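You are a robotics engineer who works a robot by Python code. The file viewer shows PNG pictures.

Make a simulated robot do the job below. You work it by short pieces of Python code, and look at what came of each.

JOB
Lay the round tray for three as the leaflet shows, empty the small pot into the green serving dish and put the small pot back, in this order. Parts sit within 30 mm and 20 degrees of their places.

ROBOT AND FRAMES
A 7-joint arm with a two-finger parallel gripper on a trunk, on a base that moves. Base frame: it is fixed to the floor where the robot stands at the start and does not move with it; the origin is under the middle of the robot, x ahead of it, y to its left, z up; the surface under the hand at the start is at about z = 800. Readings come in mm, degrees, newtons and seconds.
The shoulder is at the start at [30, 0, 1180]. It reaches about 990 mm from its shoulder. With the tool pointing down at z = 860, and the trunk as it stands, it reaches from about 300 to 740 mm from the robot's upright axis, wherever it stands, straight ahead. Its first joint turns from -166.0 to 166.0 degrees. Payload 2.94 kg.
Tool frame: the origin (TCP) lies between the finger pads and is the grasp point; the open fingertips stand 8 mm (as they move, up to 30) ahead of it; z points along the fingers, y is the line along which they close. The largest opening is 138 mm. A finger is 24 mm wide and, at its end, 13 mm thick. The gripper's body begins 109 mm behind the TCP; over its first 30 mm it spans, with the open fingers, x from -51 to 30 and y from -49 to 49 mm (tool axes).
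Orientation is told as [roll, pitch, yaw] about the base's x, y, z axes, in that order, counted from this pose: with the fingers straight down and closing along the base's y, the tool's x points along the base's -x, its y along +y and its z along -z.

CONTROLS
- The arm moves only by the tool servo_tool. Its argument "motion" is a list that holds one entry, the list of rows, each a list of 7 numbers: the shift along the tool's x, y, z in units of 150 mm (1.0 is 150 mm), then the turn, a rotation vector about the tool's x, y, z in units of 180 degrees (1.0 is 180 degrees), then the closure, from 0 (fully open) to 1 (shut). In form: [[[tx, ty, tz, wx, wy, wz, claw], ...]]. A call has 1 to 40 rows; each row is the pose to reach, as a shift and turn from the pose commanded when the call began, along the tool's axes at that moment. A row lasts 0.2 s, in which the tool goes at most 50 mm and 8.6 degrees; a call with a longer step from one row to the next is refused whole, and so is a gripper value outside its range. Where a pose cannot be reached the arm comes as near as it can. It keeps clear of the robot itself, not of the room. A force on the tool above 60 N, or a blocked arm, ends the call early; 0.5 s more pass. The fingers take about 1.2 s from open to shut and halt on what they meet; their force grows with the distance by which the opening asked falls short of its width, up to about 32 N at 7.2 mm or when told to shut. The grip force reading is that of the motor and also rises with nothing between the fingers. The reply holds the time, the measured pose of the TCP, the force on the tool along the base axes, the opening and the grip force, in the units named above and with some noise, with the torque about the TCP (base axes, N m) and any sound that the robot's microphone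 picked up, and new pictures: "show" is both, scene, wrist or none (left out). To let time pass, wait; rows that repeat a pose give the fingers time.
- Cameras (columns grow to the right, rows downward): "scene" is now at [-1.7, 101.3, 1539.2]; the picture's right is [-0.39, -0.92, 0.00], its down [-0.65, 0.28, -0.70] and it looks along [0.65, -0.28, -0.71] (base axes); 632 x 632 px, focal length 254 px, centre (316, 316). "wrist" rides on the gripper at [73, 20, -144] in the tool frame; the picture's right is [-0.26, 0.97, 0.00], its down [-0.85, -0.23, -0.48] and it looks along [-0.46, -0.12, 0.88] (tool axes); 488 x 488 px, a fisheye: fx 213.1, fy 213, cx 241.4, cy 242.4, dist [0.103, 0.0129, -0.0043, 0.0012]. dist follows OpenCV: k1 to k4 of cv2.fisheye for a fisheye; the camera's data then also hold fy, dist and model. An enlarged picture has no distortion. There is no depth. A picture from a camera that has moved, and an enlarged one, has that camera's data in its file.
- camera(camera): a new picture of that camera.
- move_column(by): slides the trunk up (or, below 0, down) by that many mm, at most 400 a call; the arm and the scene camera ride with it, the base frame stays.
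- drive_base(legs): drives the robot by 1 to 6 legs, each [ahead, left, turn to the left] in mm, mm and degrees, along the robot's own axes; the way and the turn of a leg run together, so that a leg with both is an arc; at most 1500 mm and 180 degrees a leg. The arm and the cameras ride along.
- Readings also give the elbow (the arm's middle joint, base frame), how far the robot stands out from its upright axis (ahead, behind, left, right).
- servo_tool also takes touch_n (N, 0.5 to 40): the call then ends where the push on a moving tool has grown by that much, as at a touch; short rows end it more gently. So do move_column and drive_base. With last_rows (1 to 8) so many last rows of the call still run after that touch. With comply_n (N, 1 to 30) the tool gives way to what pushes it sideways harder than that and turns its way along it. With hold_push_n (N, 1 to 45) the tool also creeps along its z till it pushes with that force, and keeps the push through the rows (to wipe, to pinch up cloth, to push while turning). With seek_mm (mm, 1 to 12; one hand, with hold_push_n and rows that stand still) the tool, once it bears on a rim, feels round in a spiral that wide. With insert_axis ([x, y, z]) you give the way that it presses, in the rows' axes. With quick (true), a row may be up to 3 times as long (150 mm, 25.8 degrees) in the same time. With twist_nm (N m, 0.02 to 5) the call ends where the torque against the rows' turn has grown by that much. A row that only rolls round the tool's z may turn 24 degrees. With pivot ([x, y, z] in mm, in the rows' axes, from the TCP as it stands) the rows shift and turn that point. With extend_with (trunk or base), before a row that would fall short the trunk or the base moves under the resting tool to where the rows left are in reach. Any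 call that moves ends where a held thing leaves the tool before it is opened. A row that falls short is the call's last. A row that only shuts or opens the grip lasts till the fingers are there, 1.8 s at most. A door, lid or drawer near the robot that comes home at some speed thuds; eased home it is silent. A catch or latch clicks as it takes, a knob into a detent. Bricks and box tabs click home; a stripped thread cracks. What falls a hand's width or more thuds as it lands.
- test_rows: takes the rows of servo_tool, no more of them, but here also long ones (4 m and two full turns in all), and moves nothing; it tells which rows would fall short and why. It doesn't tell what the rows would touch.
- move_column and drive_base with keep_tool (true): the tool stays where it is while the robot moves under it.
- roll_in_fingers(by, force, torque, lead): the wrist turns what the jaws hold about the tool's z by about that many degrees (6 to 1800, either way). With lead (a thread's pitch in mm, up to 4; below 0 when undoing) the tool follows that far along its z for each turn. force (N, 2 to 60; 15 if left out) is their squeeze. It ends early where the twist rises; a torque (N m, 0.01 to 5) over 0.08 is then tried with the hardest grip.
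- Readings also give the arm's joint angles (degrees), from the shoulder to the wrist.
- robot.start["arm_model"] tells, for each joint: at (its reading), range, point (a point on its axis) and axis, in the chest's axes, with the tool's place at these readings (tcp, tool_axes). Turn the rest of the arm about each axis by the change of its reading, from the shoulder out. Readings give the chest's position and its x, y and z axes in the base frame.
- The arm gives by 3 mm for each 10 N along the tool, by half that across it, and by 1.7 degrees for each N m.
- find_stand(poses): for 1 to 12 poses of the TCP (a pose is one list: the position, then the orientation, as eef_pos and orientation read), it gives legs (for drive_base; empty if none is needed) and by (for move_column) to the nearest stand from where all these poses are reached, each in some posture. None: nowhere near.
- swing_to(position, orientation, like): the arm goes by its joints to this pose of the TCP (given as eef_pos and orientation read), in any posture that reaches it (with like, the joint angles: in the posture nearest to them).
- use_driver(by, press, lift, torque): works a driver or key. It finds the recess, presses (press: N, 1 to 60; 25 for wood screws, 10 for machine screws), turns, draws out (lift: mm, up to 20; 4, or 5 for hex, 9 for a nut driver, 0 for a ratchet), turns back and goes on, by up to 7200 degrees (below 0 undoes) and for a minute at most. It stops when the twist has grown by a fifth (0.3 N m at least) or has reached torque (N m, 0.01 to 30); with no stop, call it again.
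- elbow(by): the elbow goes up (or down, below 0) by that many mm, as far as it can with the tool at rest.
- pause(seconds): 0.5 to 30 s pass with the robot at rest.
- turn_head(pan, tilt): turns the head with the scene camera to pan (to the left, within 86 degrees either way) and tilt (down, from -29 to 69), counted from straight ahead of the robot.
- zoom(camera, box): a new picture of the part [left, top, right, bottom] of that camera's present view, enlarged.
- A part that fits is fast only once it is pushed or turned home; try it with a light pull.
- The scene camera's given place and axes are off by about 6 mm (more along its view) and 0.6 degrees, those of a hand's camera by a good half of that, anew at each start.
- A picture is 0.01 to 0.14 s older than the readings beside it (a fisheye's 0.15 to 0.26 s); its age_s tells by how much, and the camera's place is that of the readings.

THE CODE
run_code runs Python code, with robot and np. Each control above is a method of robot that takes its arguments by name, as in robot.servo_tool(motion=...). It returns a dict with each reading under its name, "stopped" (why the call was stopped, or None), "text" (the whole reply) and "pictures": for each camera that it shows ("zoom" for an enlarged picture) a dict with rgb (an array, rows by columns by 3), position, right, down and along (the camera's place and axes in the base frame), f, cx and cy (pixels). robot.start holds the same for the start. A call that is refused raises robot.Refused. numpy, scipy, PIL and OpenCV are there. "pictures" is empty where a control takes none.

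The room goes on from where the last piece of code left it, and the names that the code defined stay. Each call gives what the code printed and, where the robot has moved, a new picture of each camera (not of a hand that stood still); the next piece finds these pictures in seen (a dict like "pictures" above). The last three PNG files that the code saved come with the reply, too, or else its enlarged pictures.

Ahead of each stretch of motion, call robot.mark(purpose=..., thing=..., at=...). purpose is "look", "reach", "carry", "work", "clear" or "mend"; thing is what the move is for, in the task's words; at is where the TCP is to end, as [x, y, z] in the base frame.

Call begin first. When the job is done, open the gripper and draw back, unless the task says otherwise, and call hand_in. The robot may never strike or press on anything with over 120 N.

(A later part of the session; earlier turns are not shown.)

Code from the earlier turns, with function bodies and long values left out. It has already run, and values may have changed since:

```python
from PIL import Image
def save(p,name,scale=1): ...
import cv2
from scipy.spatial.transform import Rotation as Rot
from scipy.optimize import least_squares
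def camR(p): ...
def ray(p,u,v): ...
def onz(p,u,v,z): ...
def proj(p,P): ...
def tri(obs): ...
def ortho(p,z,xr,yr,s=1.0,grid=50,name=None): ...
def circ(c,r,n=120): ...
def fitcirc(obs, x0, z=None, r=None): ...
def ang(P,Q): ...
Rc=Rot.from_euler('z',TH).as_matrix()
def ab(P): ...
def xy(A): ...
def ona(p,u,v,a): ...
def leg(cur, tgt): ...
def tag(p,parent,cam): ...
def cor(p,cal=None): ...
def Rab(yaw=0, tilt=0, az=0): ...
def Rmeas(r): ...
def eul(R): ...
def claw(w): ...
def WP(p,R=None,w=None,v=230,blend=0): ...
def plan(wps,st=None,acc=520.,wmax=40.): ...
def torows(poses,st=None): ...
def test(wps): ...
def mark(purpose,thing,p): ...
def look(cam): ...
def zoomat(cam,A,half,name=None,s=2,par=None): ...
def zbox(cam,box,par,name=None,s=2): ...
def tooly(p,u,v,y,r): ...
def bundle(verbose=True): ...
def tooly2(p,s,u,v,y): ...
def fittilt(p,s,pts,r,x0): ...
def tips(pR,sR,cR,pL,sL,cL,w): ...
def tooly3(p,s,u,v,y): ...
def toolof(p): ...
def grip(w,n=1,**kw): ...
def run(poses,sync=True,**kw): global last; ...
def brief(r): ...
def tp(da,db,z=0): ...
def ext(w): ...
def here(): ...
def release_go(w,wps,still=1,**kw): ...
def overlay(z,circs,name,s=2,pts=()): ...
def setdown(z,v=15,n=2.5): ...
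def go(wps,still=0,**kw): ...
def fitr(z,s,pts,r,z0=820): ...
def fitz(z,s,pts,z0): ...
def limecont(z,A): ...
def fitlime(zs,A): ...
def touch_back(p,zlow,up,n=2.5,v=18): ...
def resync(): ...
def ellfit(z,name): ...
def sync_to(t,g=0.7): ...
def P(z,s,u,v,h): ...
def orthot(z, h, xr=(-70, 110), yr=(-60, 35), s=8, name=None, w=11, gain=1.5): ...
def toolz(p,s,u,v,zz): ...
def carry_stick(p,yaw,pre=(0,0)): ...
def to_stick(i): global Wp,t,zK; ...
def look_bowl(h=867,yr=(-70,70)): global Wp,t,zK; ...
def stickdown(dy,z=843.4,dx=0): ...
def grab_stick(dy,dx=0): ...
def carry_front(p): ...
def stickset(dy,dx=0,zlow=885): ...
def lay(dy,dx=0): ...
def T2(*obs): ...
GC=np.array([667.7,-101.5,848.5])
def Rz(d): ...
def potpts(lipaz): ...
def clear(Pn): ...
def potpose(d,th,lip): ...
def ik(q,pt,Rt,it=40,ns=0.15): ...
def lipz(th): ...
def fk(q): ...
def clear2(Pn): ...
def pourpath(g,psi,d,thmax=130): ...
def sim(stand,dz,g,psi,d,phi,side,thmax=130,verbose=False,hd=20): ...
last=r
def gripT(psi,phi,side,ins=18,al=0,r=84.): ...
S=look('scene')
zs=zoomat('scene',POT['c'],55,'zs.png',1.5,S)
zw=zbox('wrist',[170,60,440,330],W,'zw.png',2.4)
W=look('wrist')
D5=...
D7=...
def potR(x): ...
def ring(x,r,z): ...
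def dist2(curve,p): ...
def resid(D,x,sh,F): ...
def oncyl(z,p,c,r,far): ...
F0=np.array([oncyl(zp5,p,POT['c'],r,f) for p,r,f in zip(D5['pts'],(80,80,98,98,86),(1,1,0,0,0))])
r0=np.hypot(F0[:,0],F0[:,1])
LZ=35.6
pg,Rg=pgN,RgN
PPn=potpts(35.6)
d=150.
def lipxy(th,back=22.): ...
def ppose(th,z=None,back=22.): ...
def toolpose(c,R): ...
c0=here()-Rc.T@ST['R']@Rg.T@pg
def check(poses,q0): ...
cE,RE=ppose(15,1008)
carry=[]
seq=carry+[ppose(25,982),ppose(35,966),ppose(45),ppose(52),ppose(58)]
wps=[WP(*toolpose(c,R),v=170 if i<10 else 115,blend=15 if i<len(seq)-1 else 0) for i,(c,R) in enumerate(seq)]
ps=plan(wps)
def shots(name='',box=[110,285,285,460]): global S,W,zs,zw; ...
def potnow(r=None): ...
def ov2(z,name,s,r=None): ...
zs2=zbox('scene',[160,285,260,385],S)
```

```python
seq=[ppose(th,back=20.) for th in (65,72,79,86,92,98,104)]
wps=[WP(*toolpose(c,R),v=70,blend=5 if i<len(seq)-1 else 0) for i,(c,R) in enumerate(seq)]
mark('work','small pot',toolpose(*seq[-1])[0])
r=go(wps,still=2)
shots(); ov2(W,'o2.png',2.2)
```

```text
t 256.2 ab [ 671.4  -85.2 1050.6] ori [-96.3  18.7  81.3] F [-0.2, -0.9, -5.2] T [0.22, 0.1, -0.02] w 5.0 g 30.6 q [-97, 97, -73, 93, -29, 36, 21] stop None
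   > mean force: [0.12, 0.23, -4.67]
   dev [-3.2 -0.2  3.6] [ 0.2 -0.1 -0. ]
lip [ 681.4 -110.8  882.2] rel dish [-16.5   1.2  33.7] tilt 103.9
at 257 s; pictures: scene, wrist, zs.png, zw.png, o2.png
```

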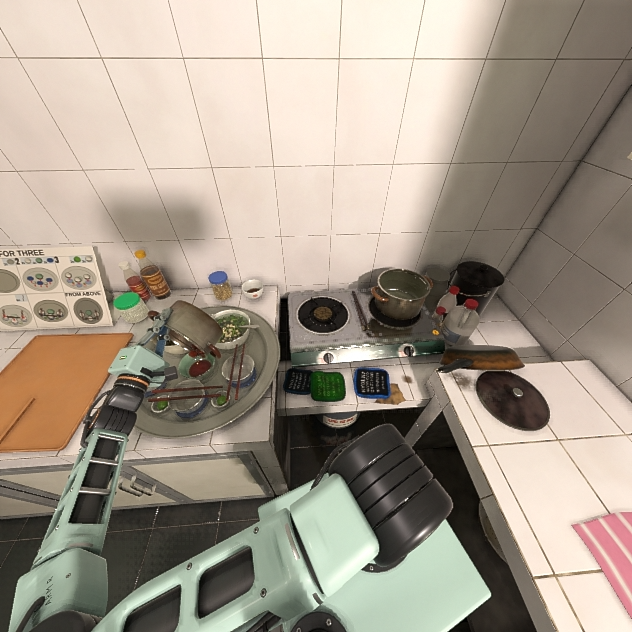

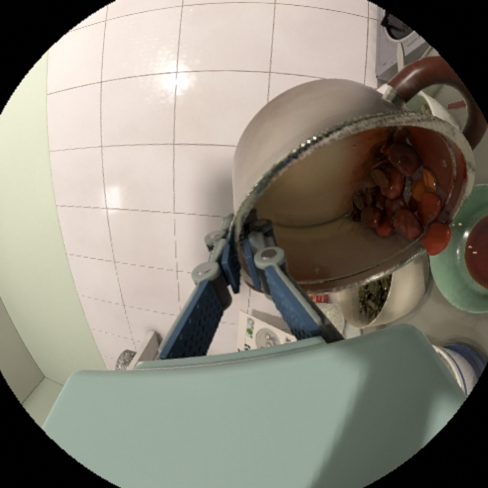

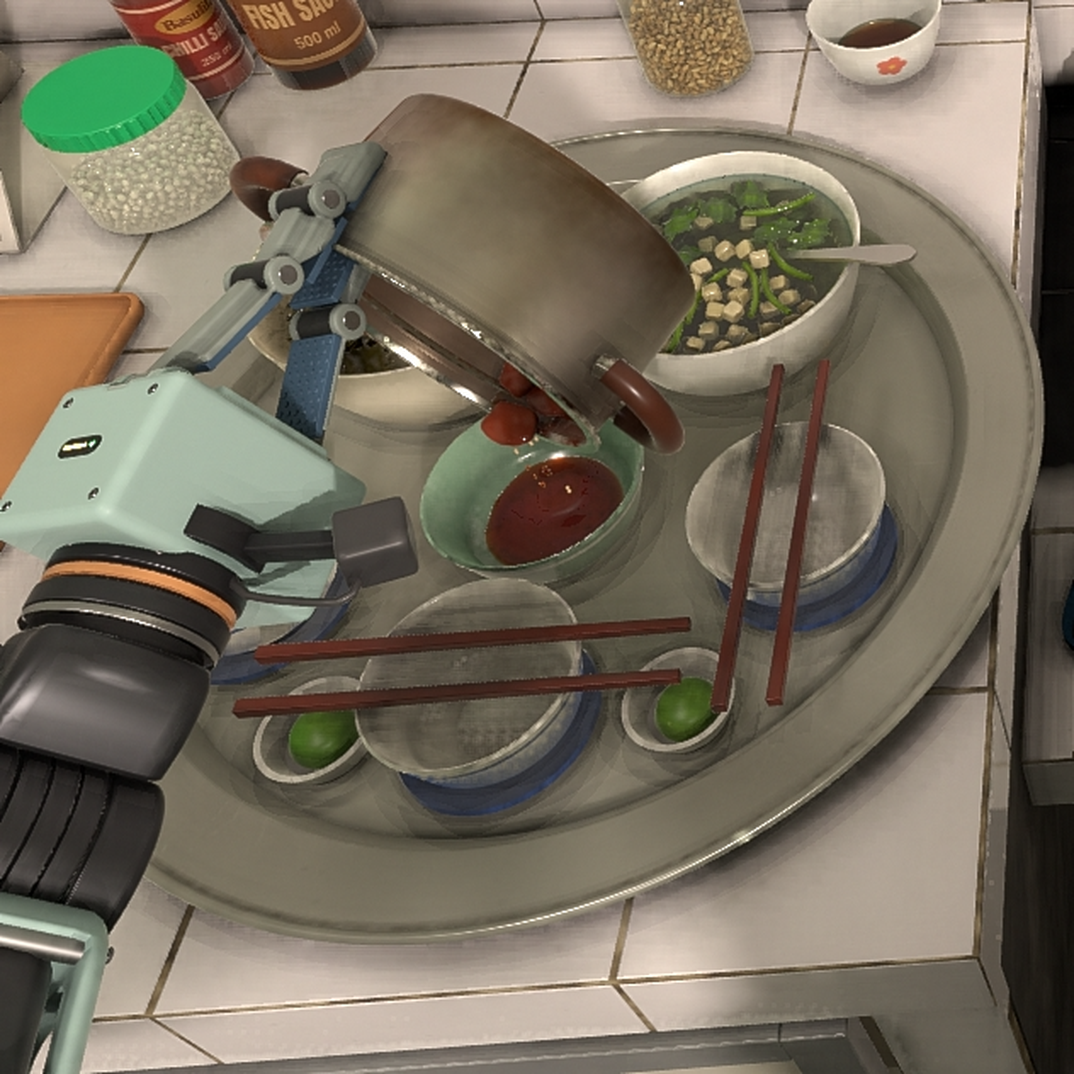

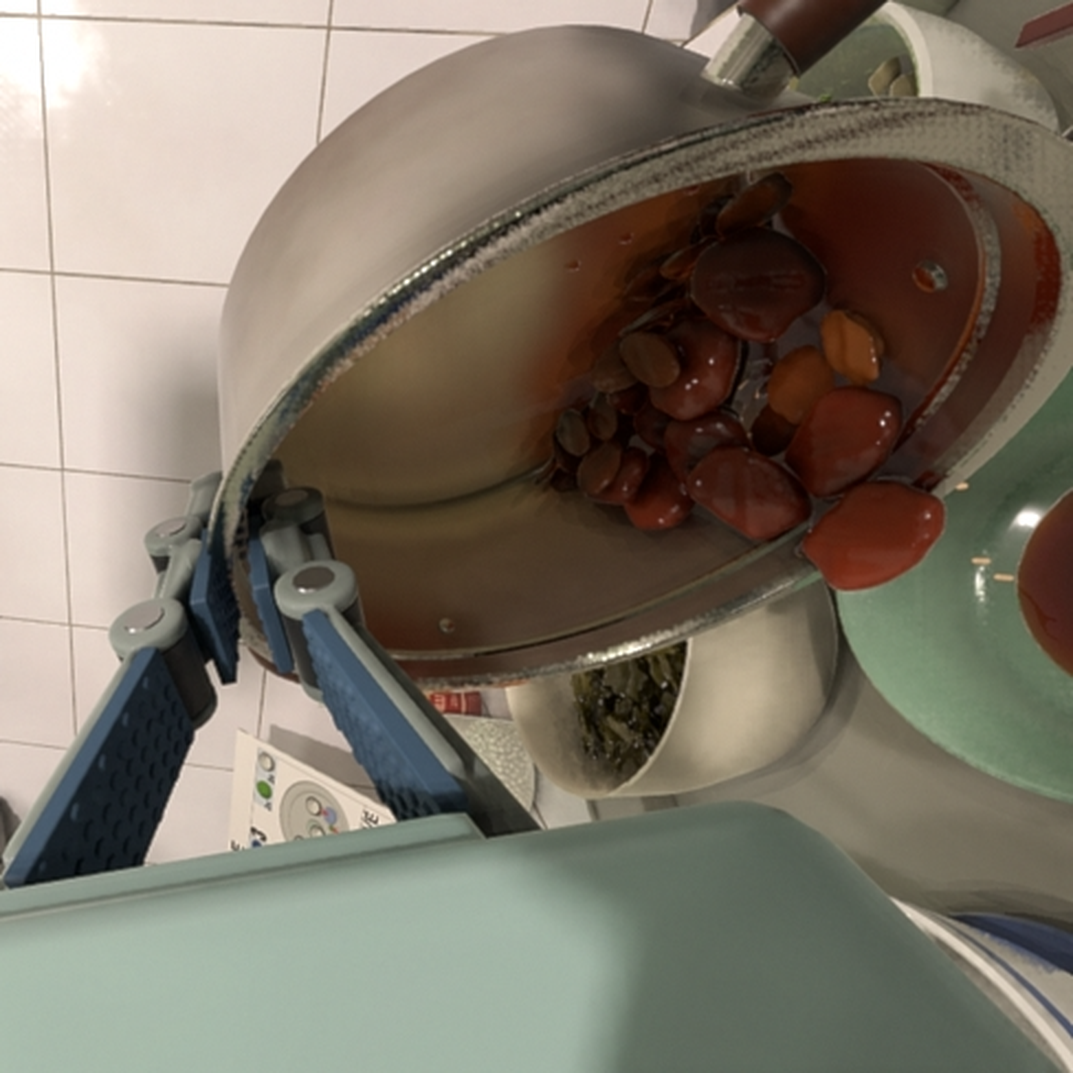

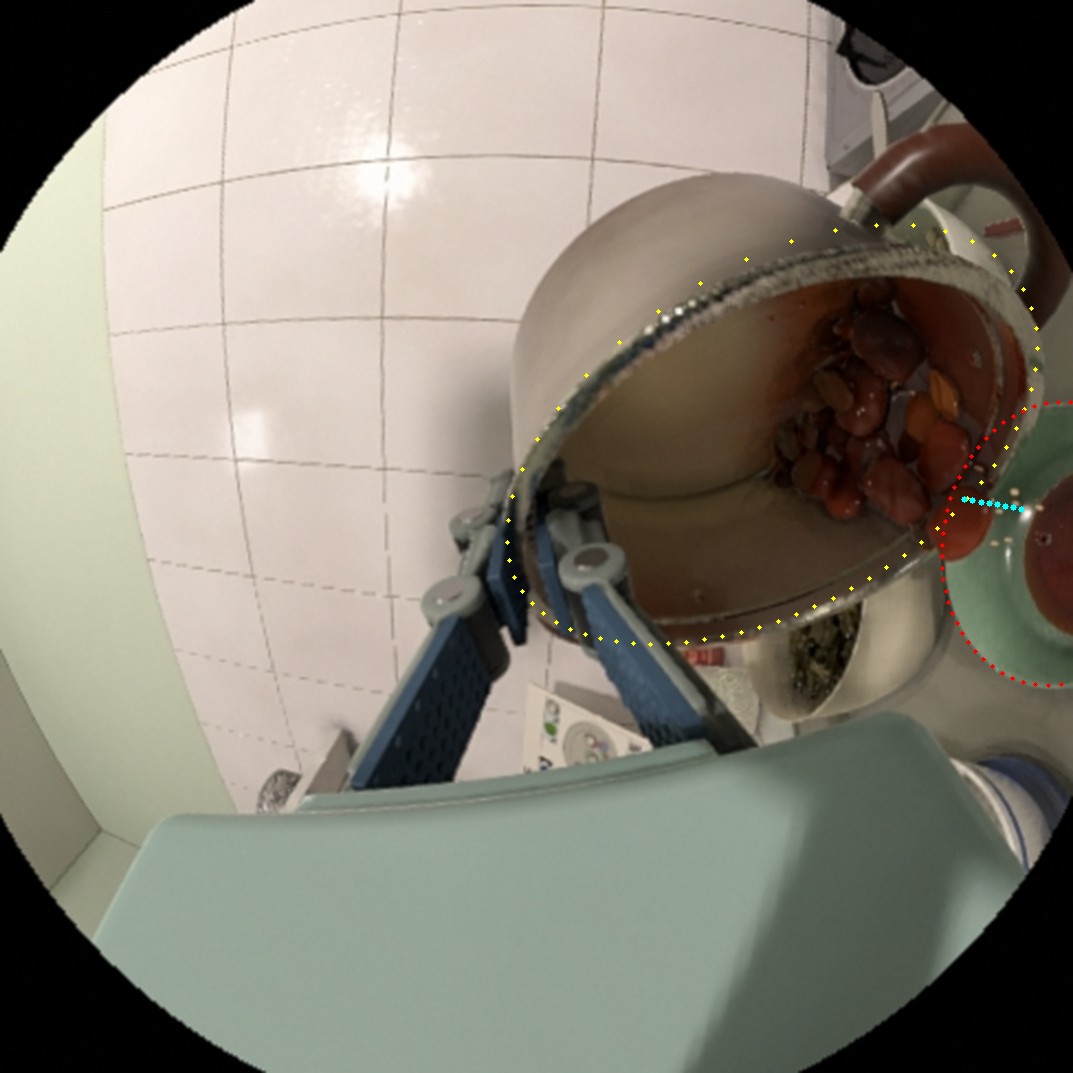

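```python
zp8=zbox('wrist',[170,60,440,330],W,'zw.png',2.4)
zs2=zbox('scene',[160,295,250,385],S); ov2(zs2,'o1.png',1.7)
print([l for l in last['text'].split('\n') if l.startswith('elbow') or l.startswith('chest')], ab(last['elbow']) if 'elbow' in last else '')
check([ppose(th) for th in (104,110,116,122,128,134,140)],last['joint angles'])
```

```text
lip [ 681.4 -110.8  882.2] rel dish [-16.5   1.2  33.7] tilt 103.9
['elbow: [16.9, -235.9, 1127.6]', 'chest position: [-19.0, -590.4, 1180.9]', 'chest axes: [[0.9988, -0.0498, -0.0004], [0.0498, 0.9988, -0.0001], [0.0004, 0.0001, 1.0]]'] [ 105.14975227 -211.84416347 1127.6       ]
tilt 104 c [668.0, -102.0, 964.0] pot 17 [716.0, -63.0, 899.0] hand [106, 104, 110, 128, 205, 285, 405] cam 138 wr [408.0, -55.0, 1019.0] q [-94, 93, -69, 91, -37, 40, 25] 0.0
tilt 110 c [660.0, -97.0, 957.0] pot 15 [714.0, -62.0, 894.0] hand [85, 84, 88, 109, 185, 272, 397] cam 122 wr [396.0, -48.0, 985.0] q [-93, 94, -64, 87, -45, 48, 30] 0.0
tilt 116 c [653.0, -93.0, 953.0] pot 16 [712.0, -60.0, 894.0] hand [69, 68, 72, 86, 168, 259, 387] cam 110 wr [387.0, -43.0, 955.0] q [-91, 94, -59, 84, -52, 58, 33] 0.0
tilt 122 c [645.0, -89.0, 948.0] pot 16 [711.0, -53.0, 898.0] hand [53, 52, 56, 61, 149, 242, 372] cam 95 wr [381.0, -39.0, 923.0] q [-89, 95, -54, 80, -58, 67, 34] 0.0
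tilt 128 c [639.0, -85.0, 943.0] pot 16 [709.0, -52.0, 896.0] hand [36, 35, 40, 34, 128, 222, 351] cam 78 wr [378.0, -38.0, 892.0] q [-87, 97, -50, 75, -63, 75, 34] 0.0
tilt 134 c [633.0, -81.0, 937.0] pot 17 [706.0, -50.0, 895.0] hand [21, 20, 14, 2, 105, 198, 327] cam 61 wr [378.0, -37.0, 860.0] q [-84, 100, -47, 70, -67, 83, 33] 0.0
tilt 140 c [627.0, -78.0, 930.0] pot 17 [704.0, -49.0, 894.0] hand [7, 7, -11, -30, 83, 173, 301] cam 45 wr [380.0, -39.0, 828.0] q [-82, 103, -46, 64, -70, 89, 30] 0.0
at 261 s; pictures: zw.png, o1.png
```

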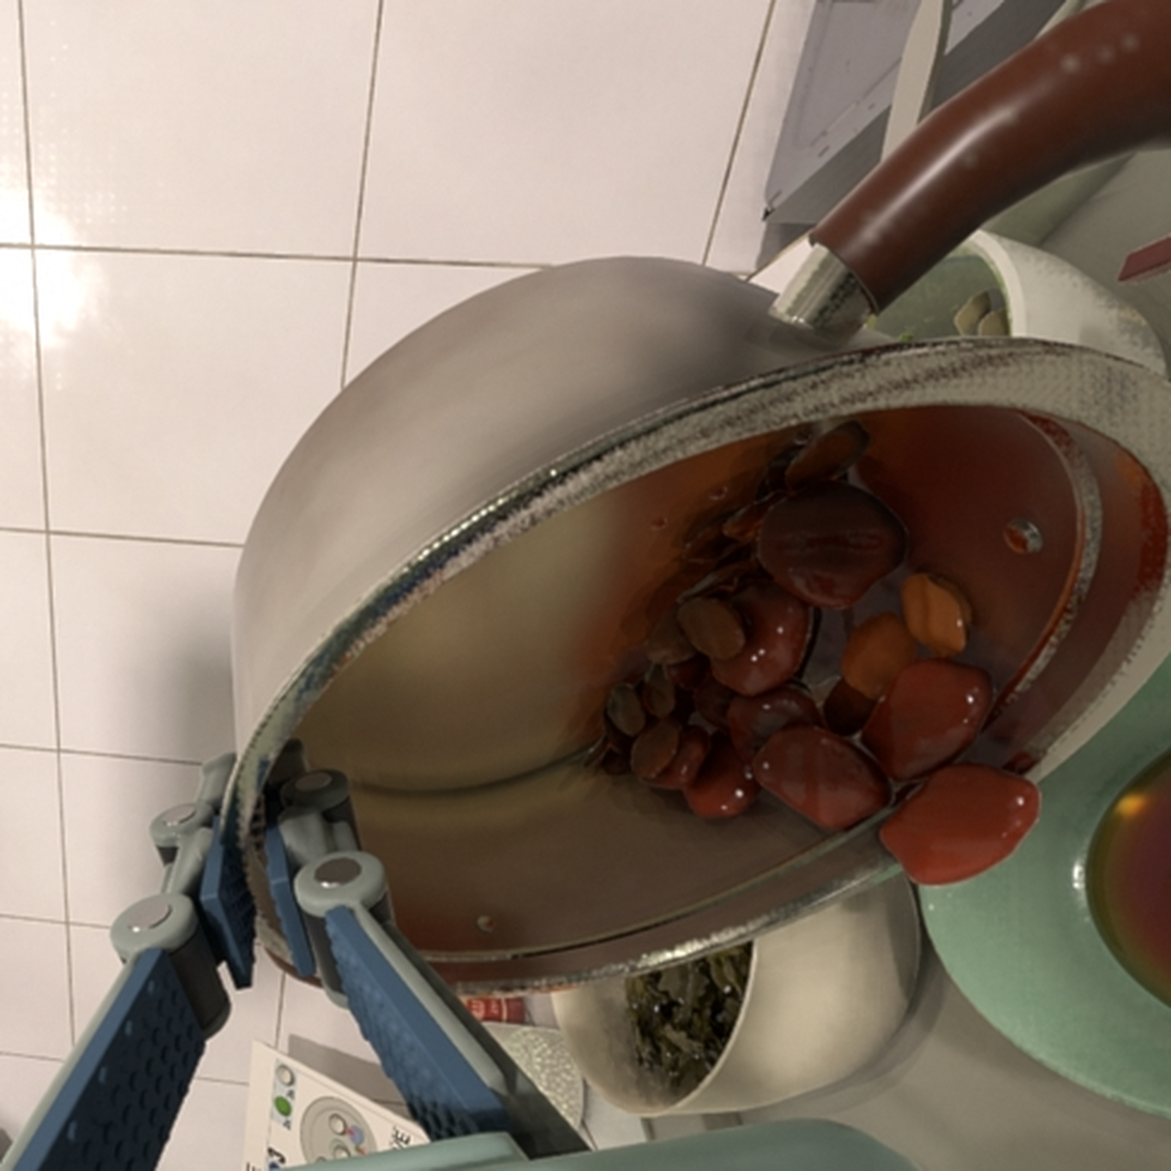

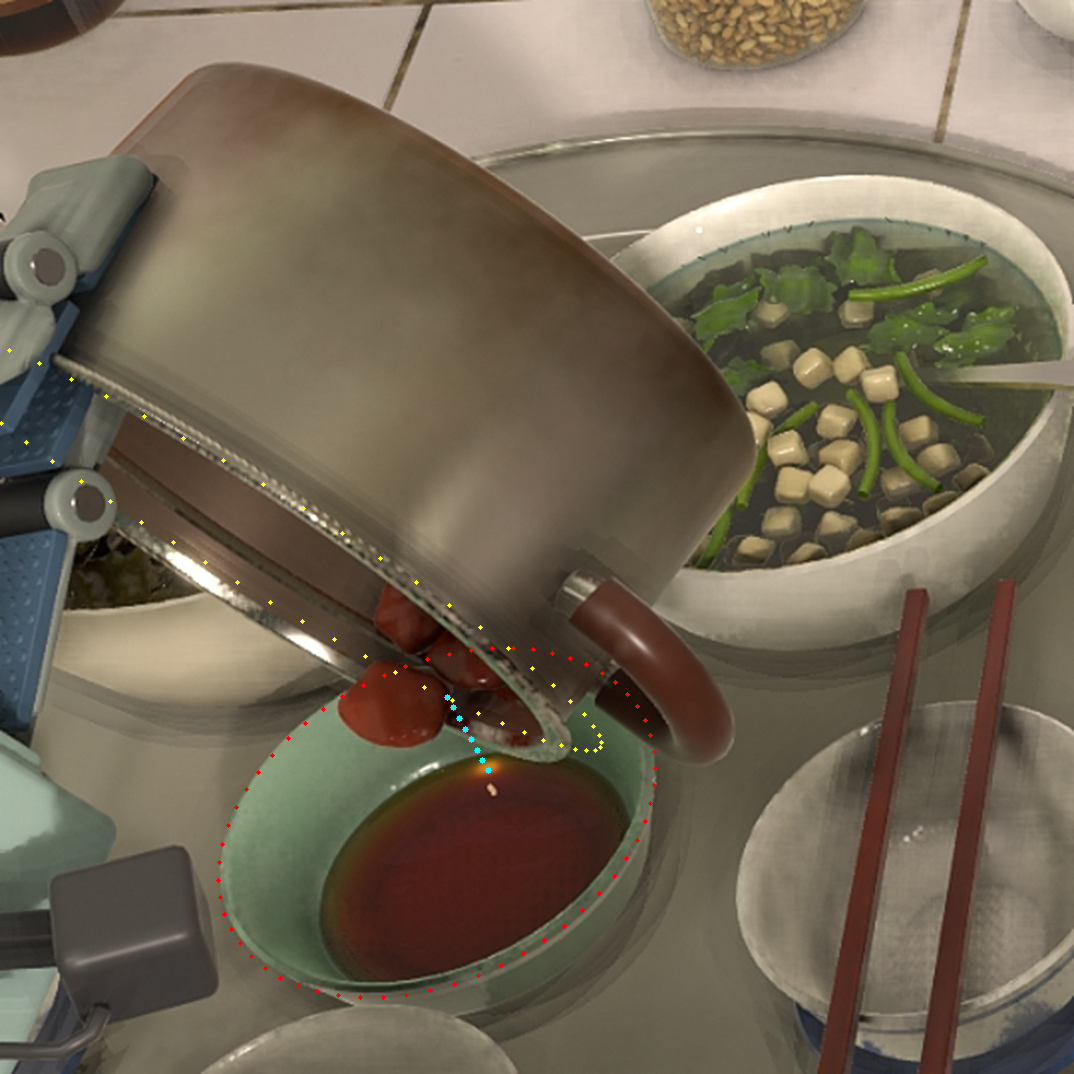

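```python
D8=dict(z=zp8,out=[(1010,338),(900,342),(780,372),(640,425),(500,505),(350,625),(262,730),(224,830),(480,992),(620,974),(755,930),(880,868),(1110,700)],
 inn=[(960,404),(850,412),(720,447),(600,494),(500,550),(380,640),(1168,545),(1130,455)],
 sil=[(635,256),(480,292),(330,400),(255,510),(233,620)],
 pts=[(1022,536),(486,924),(812,238),(878,310),(772,312)])
# shape and features from the joint fit
def res0(v):
    x5=np.r_[v[:3],0,0,0];x7=v[5:11];sh=v[11:14];F=v[14:].reshape(-1,3)
    return np.r_[resid(D5,x5,sh,F),resid(D7,x7,sh,F),(np.hypot(F[:,0],F[:,1])-r0)*[1,1,.4,.4,.6],(sh-[81.5,80,-80])*[1,.3,.2],v[3:5]]
v0=least_squares(res0,np.r_[fit0[0][:3],0,0,fit0[1],fit0[2],F0.ravel()]).x;SH=v0[11:14];FF=v0[14:].reshape(-1,3)
def fitpot(D,extra=None):
    t,R=toolof(D['z']);Rp=Rc.T@R@Rg.T;c=ab(t)-Rp@pg;x0=np.r_[c,np.degrees(Rot.from_matrix(Rp@Rz(-LZ)).as_rotvec())]
    o=least_squares(lambda x:resid(D,x,SH,FF),x0);x=o.x;Rn=potR(x)@Rz(LZ)
    print('rms',np.std(o.fun).round(2),'dc(pot frame)',(Rp.T@(x[:3]-c)).round(1),'drot',np.degrees(Rot.from_matrix(Rp.T@Rn).as_rotvec()).round(1))
    return Rn.T@(ab(t)-x[:3]),Rn.T@Rc.T@R
pg8,Rg8=fitpot(D8)
pgU,RgU=pg.copy(),Rg.copy()
pg,Rg=pg8,Rg8
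c,R=potnow();n=R[:,2];dn=np.array([0,0,-1.]);e=dn-(dn@n)*n;e/=np.linalg.norm(e)
print('axis az',np.degrees(np.arctan2(n[1],n[0])).round(1),'lowest lip',(c+88*e).round(1),(Rz(d).T@(c+88*e-GC)).round(1),'clear',clear2(c+PPn@R.T).min())
ov2(zs2,'o1.png',1.7)
```

```text
rms 1.75 dc(pot frame) [ 0.1 -3.3  2.7] drot [ 0.3 -2.6 -2.4]
axis az 149.7 lowest lip [ 677.3 -105.1  880.6] [-10.1  -1.7  32.1] clear 21.191717160247148
lip [ 679.3 -101.6  880.7] rel dish [-10.1  -5.8  32.2] tilt 101.3
at 261 s; pictures: o1.png
```

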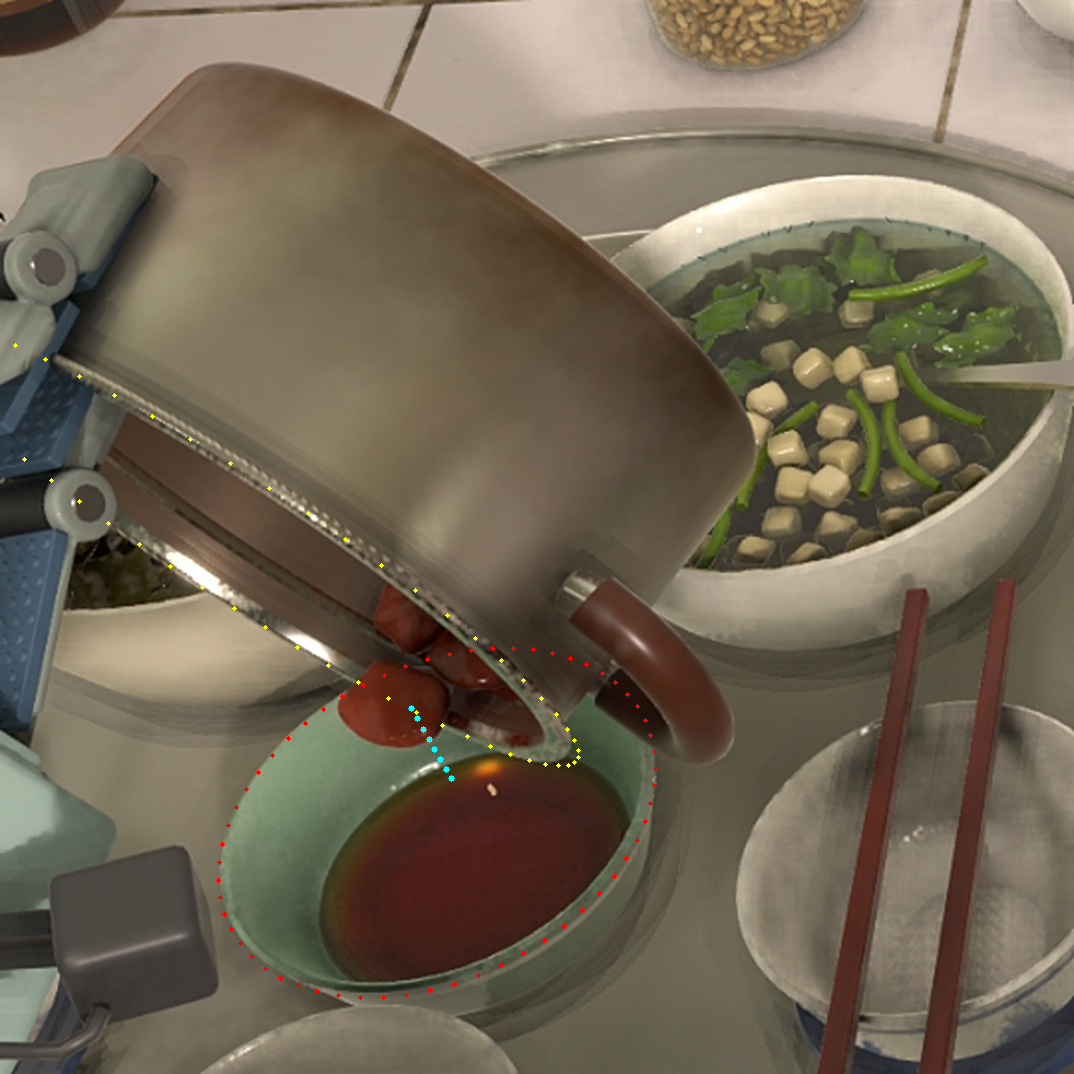

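```python
el=R.T@e;dz=np.degrees(np.arctan2(el[1],el[0]));print(dz)
pg,Rg=Rz(dz).T@pg,Rz(dz).T@Rg; LZ8=LZ+dz; PPn=potpts(LZ8)
seq=[ppose(104,877,14.),ppose(108,874,19.),ppose(112,872,21.),ppose(116,872,21.),ppose(120,872,21.),ppose(124,872,21.)]
check(seq,last['joint angles'])
print(np.round(toolpose(*seq[0])[0]-here(),1))
wps=[WP(*toolpose(c,R),v=36,blend=3 if i<len(seq)-1 else 0) for i,(c,R) in enumerate(seq)]
mark('work','small pot',toolpose(*seq[-1])[0])
r=go(wps,still=3)
shots(box=[150,300,260,410])
```

```text
2.6342048826311117
tilt 104 c [661.0, -98.0, 964.0] pot 20 [709.0, -59.0, 899.0] hand [101, 100, 105, 124, 200, 282, 404] cam 135 wr [399.0, -55.0, 1008.0] q [-96, 94, -68, 90, -38, 42, 26] 0.0
tilt 108 c [660.0, -97.0, 960.0] pot 17 [712.0, -60.0, 896.0] hand [88, 86, 89, 109, 187, 274, 399] cam 124 wr [396.0, -53.0, 986.0] q [-94, 93, -64, 88, -46, 48, 32] 0.0
tilt 112 c [657.0, -95.0, 955.0] pot 16 [713.0, -61.0, 894.0] hand [75, 73, 75, 92, 175, 265, 394] cam 114 wr [392.0, -51.0, 964.0] q [-92, 93, -59, 86, -53, 55, 35] 0.0
tilt 116 c [652.0, -92.0, 953.0] pot 16 [712.0, -54.0, 898.0] hand [65, 63, 64, 76, 163, 257, 386] cam 106 wr [387.0, -48.0, 944.0] q [-90, 92, -55, 84, -59, 62, 37] 0.0
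tilt 120 c [647.0, -90.0, 950.0] pot 16 [711.0, -53.0, 898.0] hand [54, 52, 54, 60, 150, 245, 376] cam 96 wr [383.0, -46.0, 924.0] q [-88, 92, -51, 81, -63, 69, 37] 0.0
tilt 124 c [642.0, -87.0, 947.0] pot 17 [709.0, -52.0, 897.0] hand [43, 41, 45, 45, 136, 232, 363] cam 86 wr [380.0, -44.0, 903.0] q [-86, 94, -48, 78, -66, 74, 37] 0.0
[-8.1  0.5  1. ]
t 265.3 ab [ 621.3  -58.2 1028.2] ori [-119.7   25.3   72.7] F [-0.7, 0.5, -5.3] T [0.27, 0.12, 0.01] w 5.6 g 31.1 q [-96, 107, -66, 80, -43, 60, 28] stop None
   > mean force: [0.29, 0.06, -4.1]
   dev [-1.9  1.2  3.6] [ 0.1 -0.1  0. ]
at 266 s; pictures: scene, wrist, zs.png, zw.png
```

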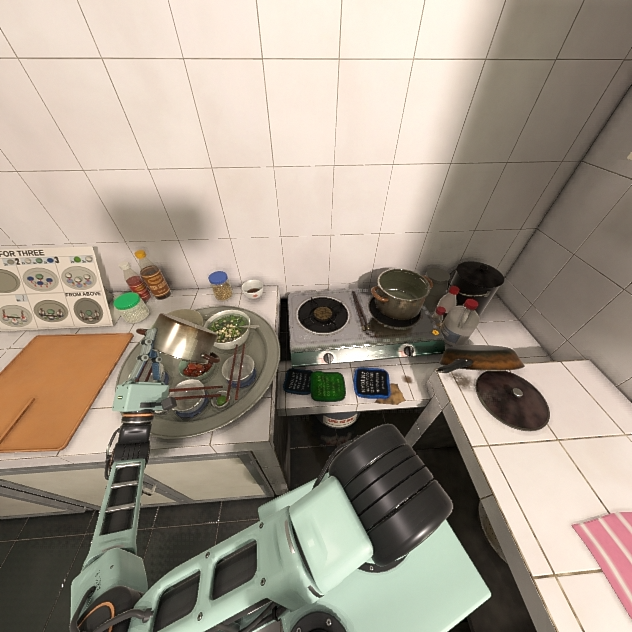

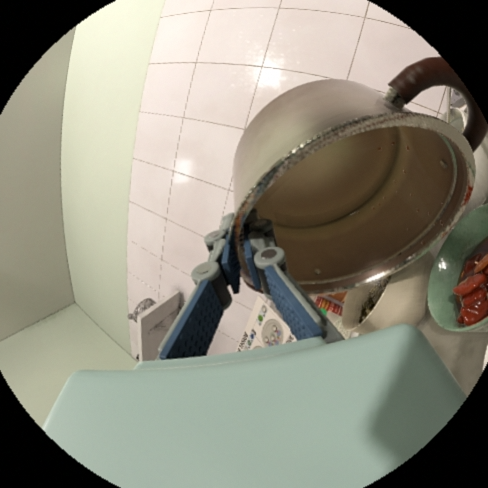

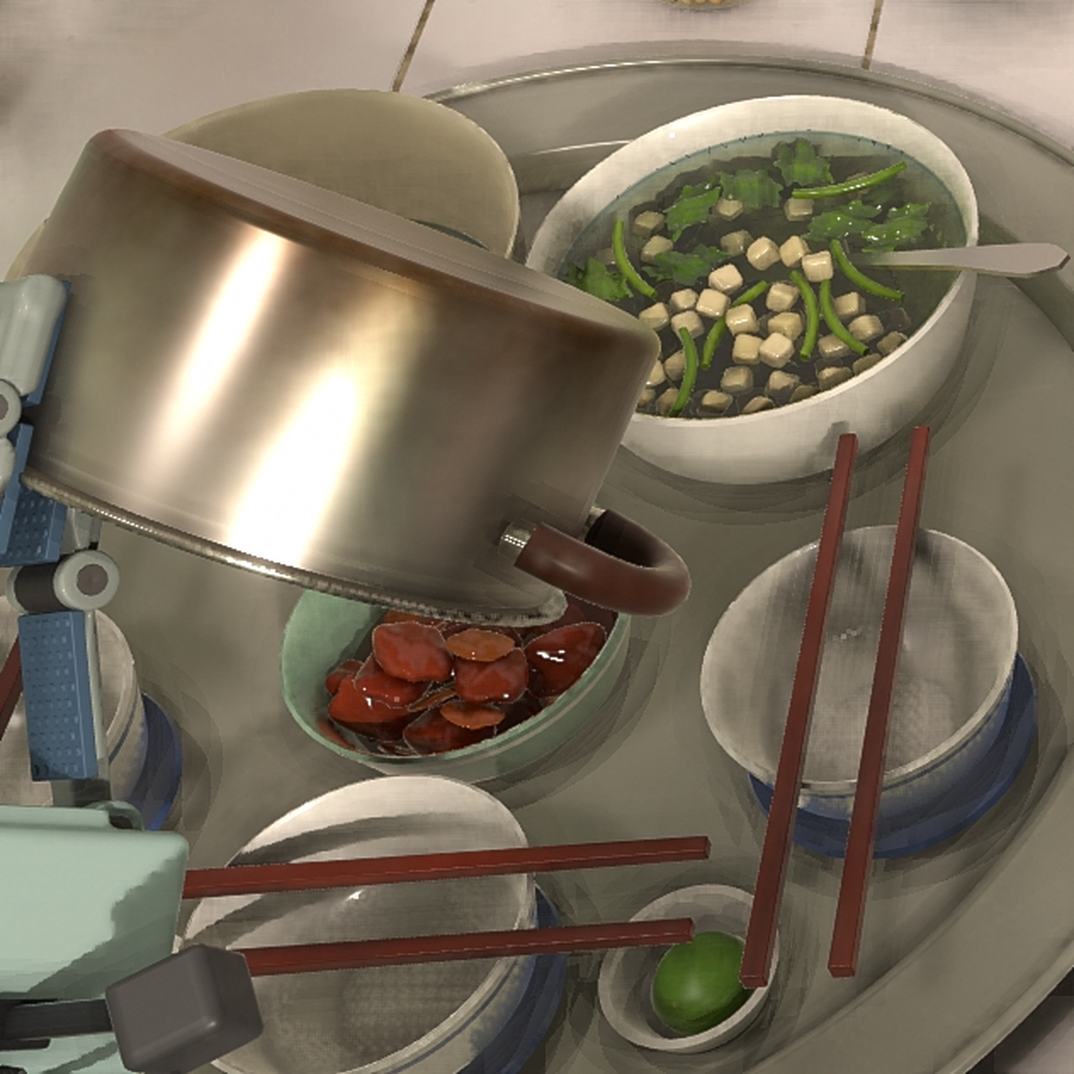

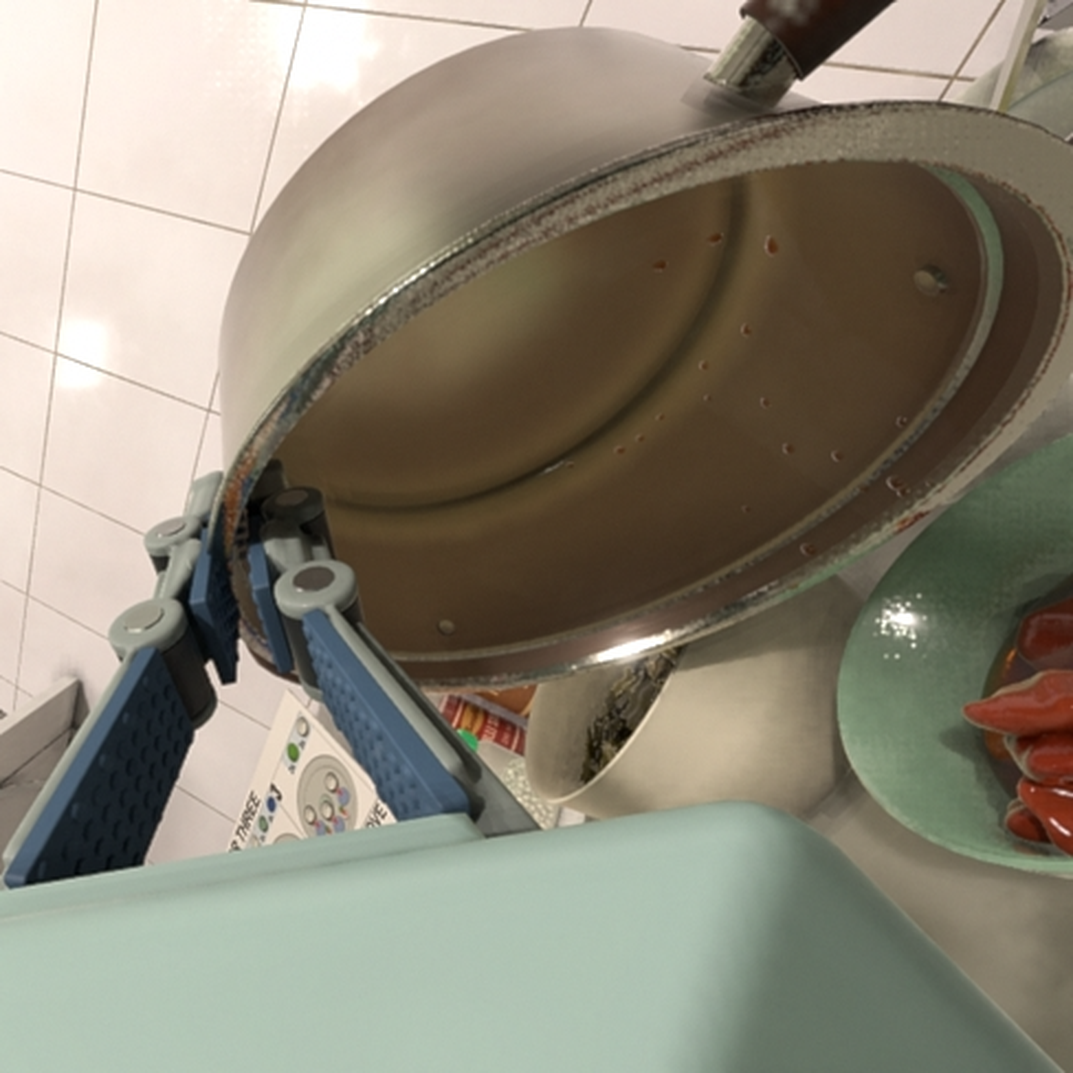

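```python
seqA=[ppose(112,880,21.),ppose(98,899,21.),ppose(84,918,21.)]
tp=[toolpose(*x) for x in seqA]; check(seqA,last['joint angles'])
pg,Rg=pgU,RgU; PPn=potpts(LZ)
HOME=np.array([941.4,-537.8,892.])
cT=HOME+[0,0,32]; cE,RE=ppose(15,1010)
seqB=[ppose(70,932),ppose(56,948),ppose(42,965),ppose(28,984)]
for u in np.linspace(1,0,11):
    c=cT*(1-u)+cE*u; c[2]=cT[2]+(cE[2]-cT[2])*(1-(1-min(1,u/0.5))**2)
    c[:2]=cT[:2]+(cE[:2]-cT[:2])*(u if u>0.3 else u*(0.35+0.65*u/0.3))
    seqB.append((c,Rz(LZ+(150-LZ)*u)@Rot.from_euler('y',15*u*u,degrees=True).as_matrix()))
check(seqB,[-88,75,-67,98,-40,25,23])
tp+=[toolpose(*x) for x in seqB]
wps=[WP(p,R,v=190,blend=12 if i<len(tp)-1 else 0) for i,(p,R) in enumerate(tp)]
wps[0]['v']=140; wps[-1]['v']=130
test(wps)
```

```text
tilt 112 c [657.0, -95.0, 963.0] pot 21 [713.0, -61.0, 902.0] hand [83, 81, 82, 100, 180, 269, 396] cam 122 wr [392.0, -51.0, 972.0] q [-93, 93, -61, 87, -51, 53, 33] 0.0
tilt 98 c [675.0, -106.0, 988.0] pot 34 [715.0, -69.0, 916.0] hand [138, 137, 142, 156, 238, 327, 448] cam 168 wr [418.0, -66.0, 1058.0] q [-91, 80, -61, 95, -55, 42, 36] 0.0
tilt 84 c [694.0, -117.0, 1008.0] pot 47 [762.0, -107.0, 929.0] hand [184, 187, 197, 217, 288, 372, 493] cam 208 wr [458.0, -89.0, 1134.0] q [-86, 68, -61, 99, -57, 31, 33] 0.0
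tilt 70 c [713.0, -128.0, 1017.0] pot 42 [759.0, -154.0, 908.0] hand [222, 231, 248, 275, 336, 406, 513] cam 236 wr [516.0, -118.0, 1201.0] q [-78, 58, -60, 99, -40, 19, 13] 0.0
tilt 56 c [730.0, -138.0, 1023.0] pot 37 [784.0, -113.0, 917.0] hand [233, 252, 285, 317, 372, 435, 535] cam 241 wr [576.0, -152.0, 1244.0] q [-62, 44, -45, 96, -37, 19, 0] 0.0
tilt 42 c [764.0, -157.0, 1025.0] pot 38 [794.0, -119.0, 915.0] hand [224, 243, 282, 333, 395, 449, 538] cam 220 wr [660.0, -200.0, 1271.0] q [-34, 38, -20, 89, -27, 22, -20] 0.0
tilt 28 c [795.0, -175.0, 1026.0] pot 43 [808.0, -120.0, 919.0] hand [213, 230, 269, 320, 372, 441, 523] cam 208 wr [744.0, -249.0, 1281.0] q [-9, 42, 3, 77, -13, 31, -40] 0.0
tilt 15 c [821.0, -190.0, 1033.0] pot 49 [777.0, -256.0, 942.0] hand [215, 233, 271, 323, 352, 404, 493] cam 210 wr [820.0, -293.0, 1283.0] q [3, 51, 14, 62, -5, 45, -52] 0.0
tilt 12 c [833.0, -225.0, 1033.0] pot 41 [773.0, -277.0, 942.0] hand [209, 228, 269, 322, 360, 418, 513] cam 211 wr [821.0, -333.0, 1280.0] q [6, 48, 11, 68, -2, 42, -44] 0.0
tilt 10 c [845.0, -260.0, 1033.0] pot 37 [772.0, -289.0, 942.0] hand [210, 230, 271, 324, 369, 432, 530] cam 215 wr [818.0, -372.0, 1277.0] q [8, 45, 8, 73, 0, 40, -37] 0.0
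tilt 7 c [857.0, -294.0, 1033.0] pot 38 [779.0, -291.0, 941.0] hand [216, 235, 276, 329, 378, 445, 545] cam 223 wr [812.0, -408.0, 1274.0] q [9, 43, 5, 77, 2, 37, -29] 0.0
tilt 5 c [869.0, -329.0, 1033.0] pot 46 [793.0, -307.0, 942.0] hand [226, 245, 284, 336, 388, 457, 556] cam 231 wr [805.0, -439.0, 1271.0] q [10, 41, 1, 81, 4, 35, -22] 0.0
tilt 4 c [881.0, -364.0, 1033.0] pot 63 [810.0, -325.0, 943.0] hand [238, 256, 293, 343, 397, 466, 564] cam 239 wr [796.0, -466.0, 1268.0] q [9, 39, -3, 85, 5, 32, -14] 0.0
tilt 2 c [893.0, -399.0, 1029.0] pot 86 [827.0, -350.0, 940.0] hand [248, 264, 299, 346, 400, 470, 566] cam 242 wr [789.0, -487.0, 1262.0] q [8, 38, -8, 88, 7, 30, -5] 0.0
tilt 1 c [905.0, -433.0, 1016.0] pot 111 [845.0, -376.0, 928.0] hand [253, 266, 297, 340, 394, 464, 561] cam 238 wr [784.0, -504.0, 1247.0] q [6, 39, -13, 90, 8, 28, 5] 0.0
tilt 1 c [923.0, -483.0, 994.0] pot 125 [882.0, -410.0, 907.0] hand [265, 275, 299, 336, 384, 450, 547] cam 240 wr [788.0, -531.0, 1223.0] q [5, 42, -18, 90, 10, 26, 12] 0.0
tilt 0 c [935.0, -518.0, 963.0] pot 140 [896.0, -443.0, 876.0] hand [262, 268, 286, 317, 360, 422, 521] cam 227 wr [792.0, -539.0, 1192.0] q [3, 47, -23, 90, 12, 25, 22] 0.0
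tilt 0 c [941.0, -538.0, 924.0] pot 138 [887.0, -432.0, 899.0] hand [243, 247, 258, 282, 321, 381, 482] cam 201 wr [797.0, -531.0, 1152.0] q [-2, 53, -29, 88, 15, 25, 34] 0.0
38 every row is in reach
at 266 s; pictures: scene, wrist
```

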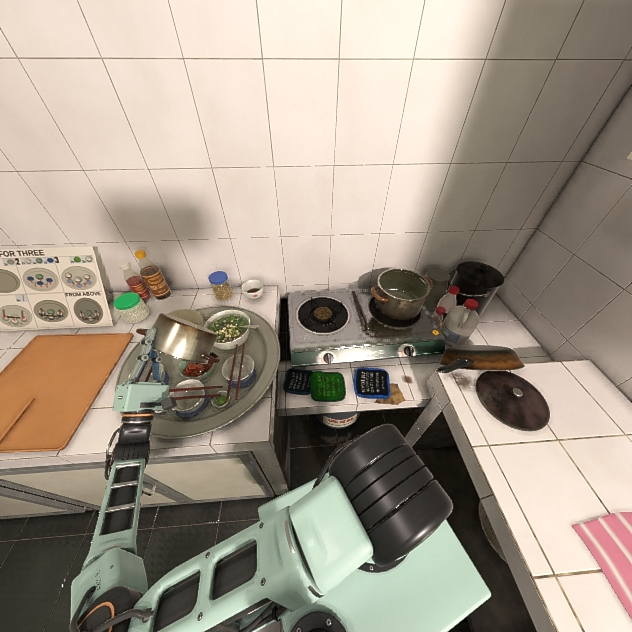

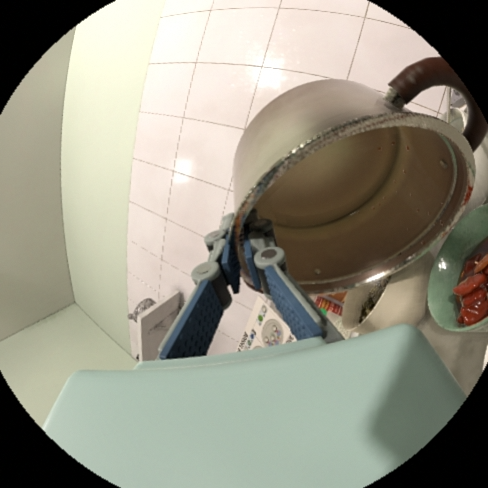

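```python
mark('carry','small pot',tp[-1][0])
r=go(wps,still=2)
W=look('wrist');S=look('scene')
zs=zbox('scene',[110,285,285,460],S,'zs.png',1.7)
zp9=zbox('wrist',[170,60,440,330],W,'zw.png',2.4)
```

```text
t 274.5 ab [ 884.6 -598.6  904.9] ori [  1.2 -24.3 -39.4] F [0.0, -0.2, -4.3] T [-0.18, 0.29, 0.0] w 4.9 g 30.6 q [0, 54, -28, 87, 15, 24, 33] stop None
   > mean force: [-0.2, -0.05, -4.24]
   dev [-1.6  0.5  0.4] [ 0.2 -0.2  0.4]
at 275 s; pictures: scene, wrist, zs.png, zw.png
```

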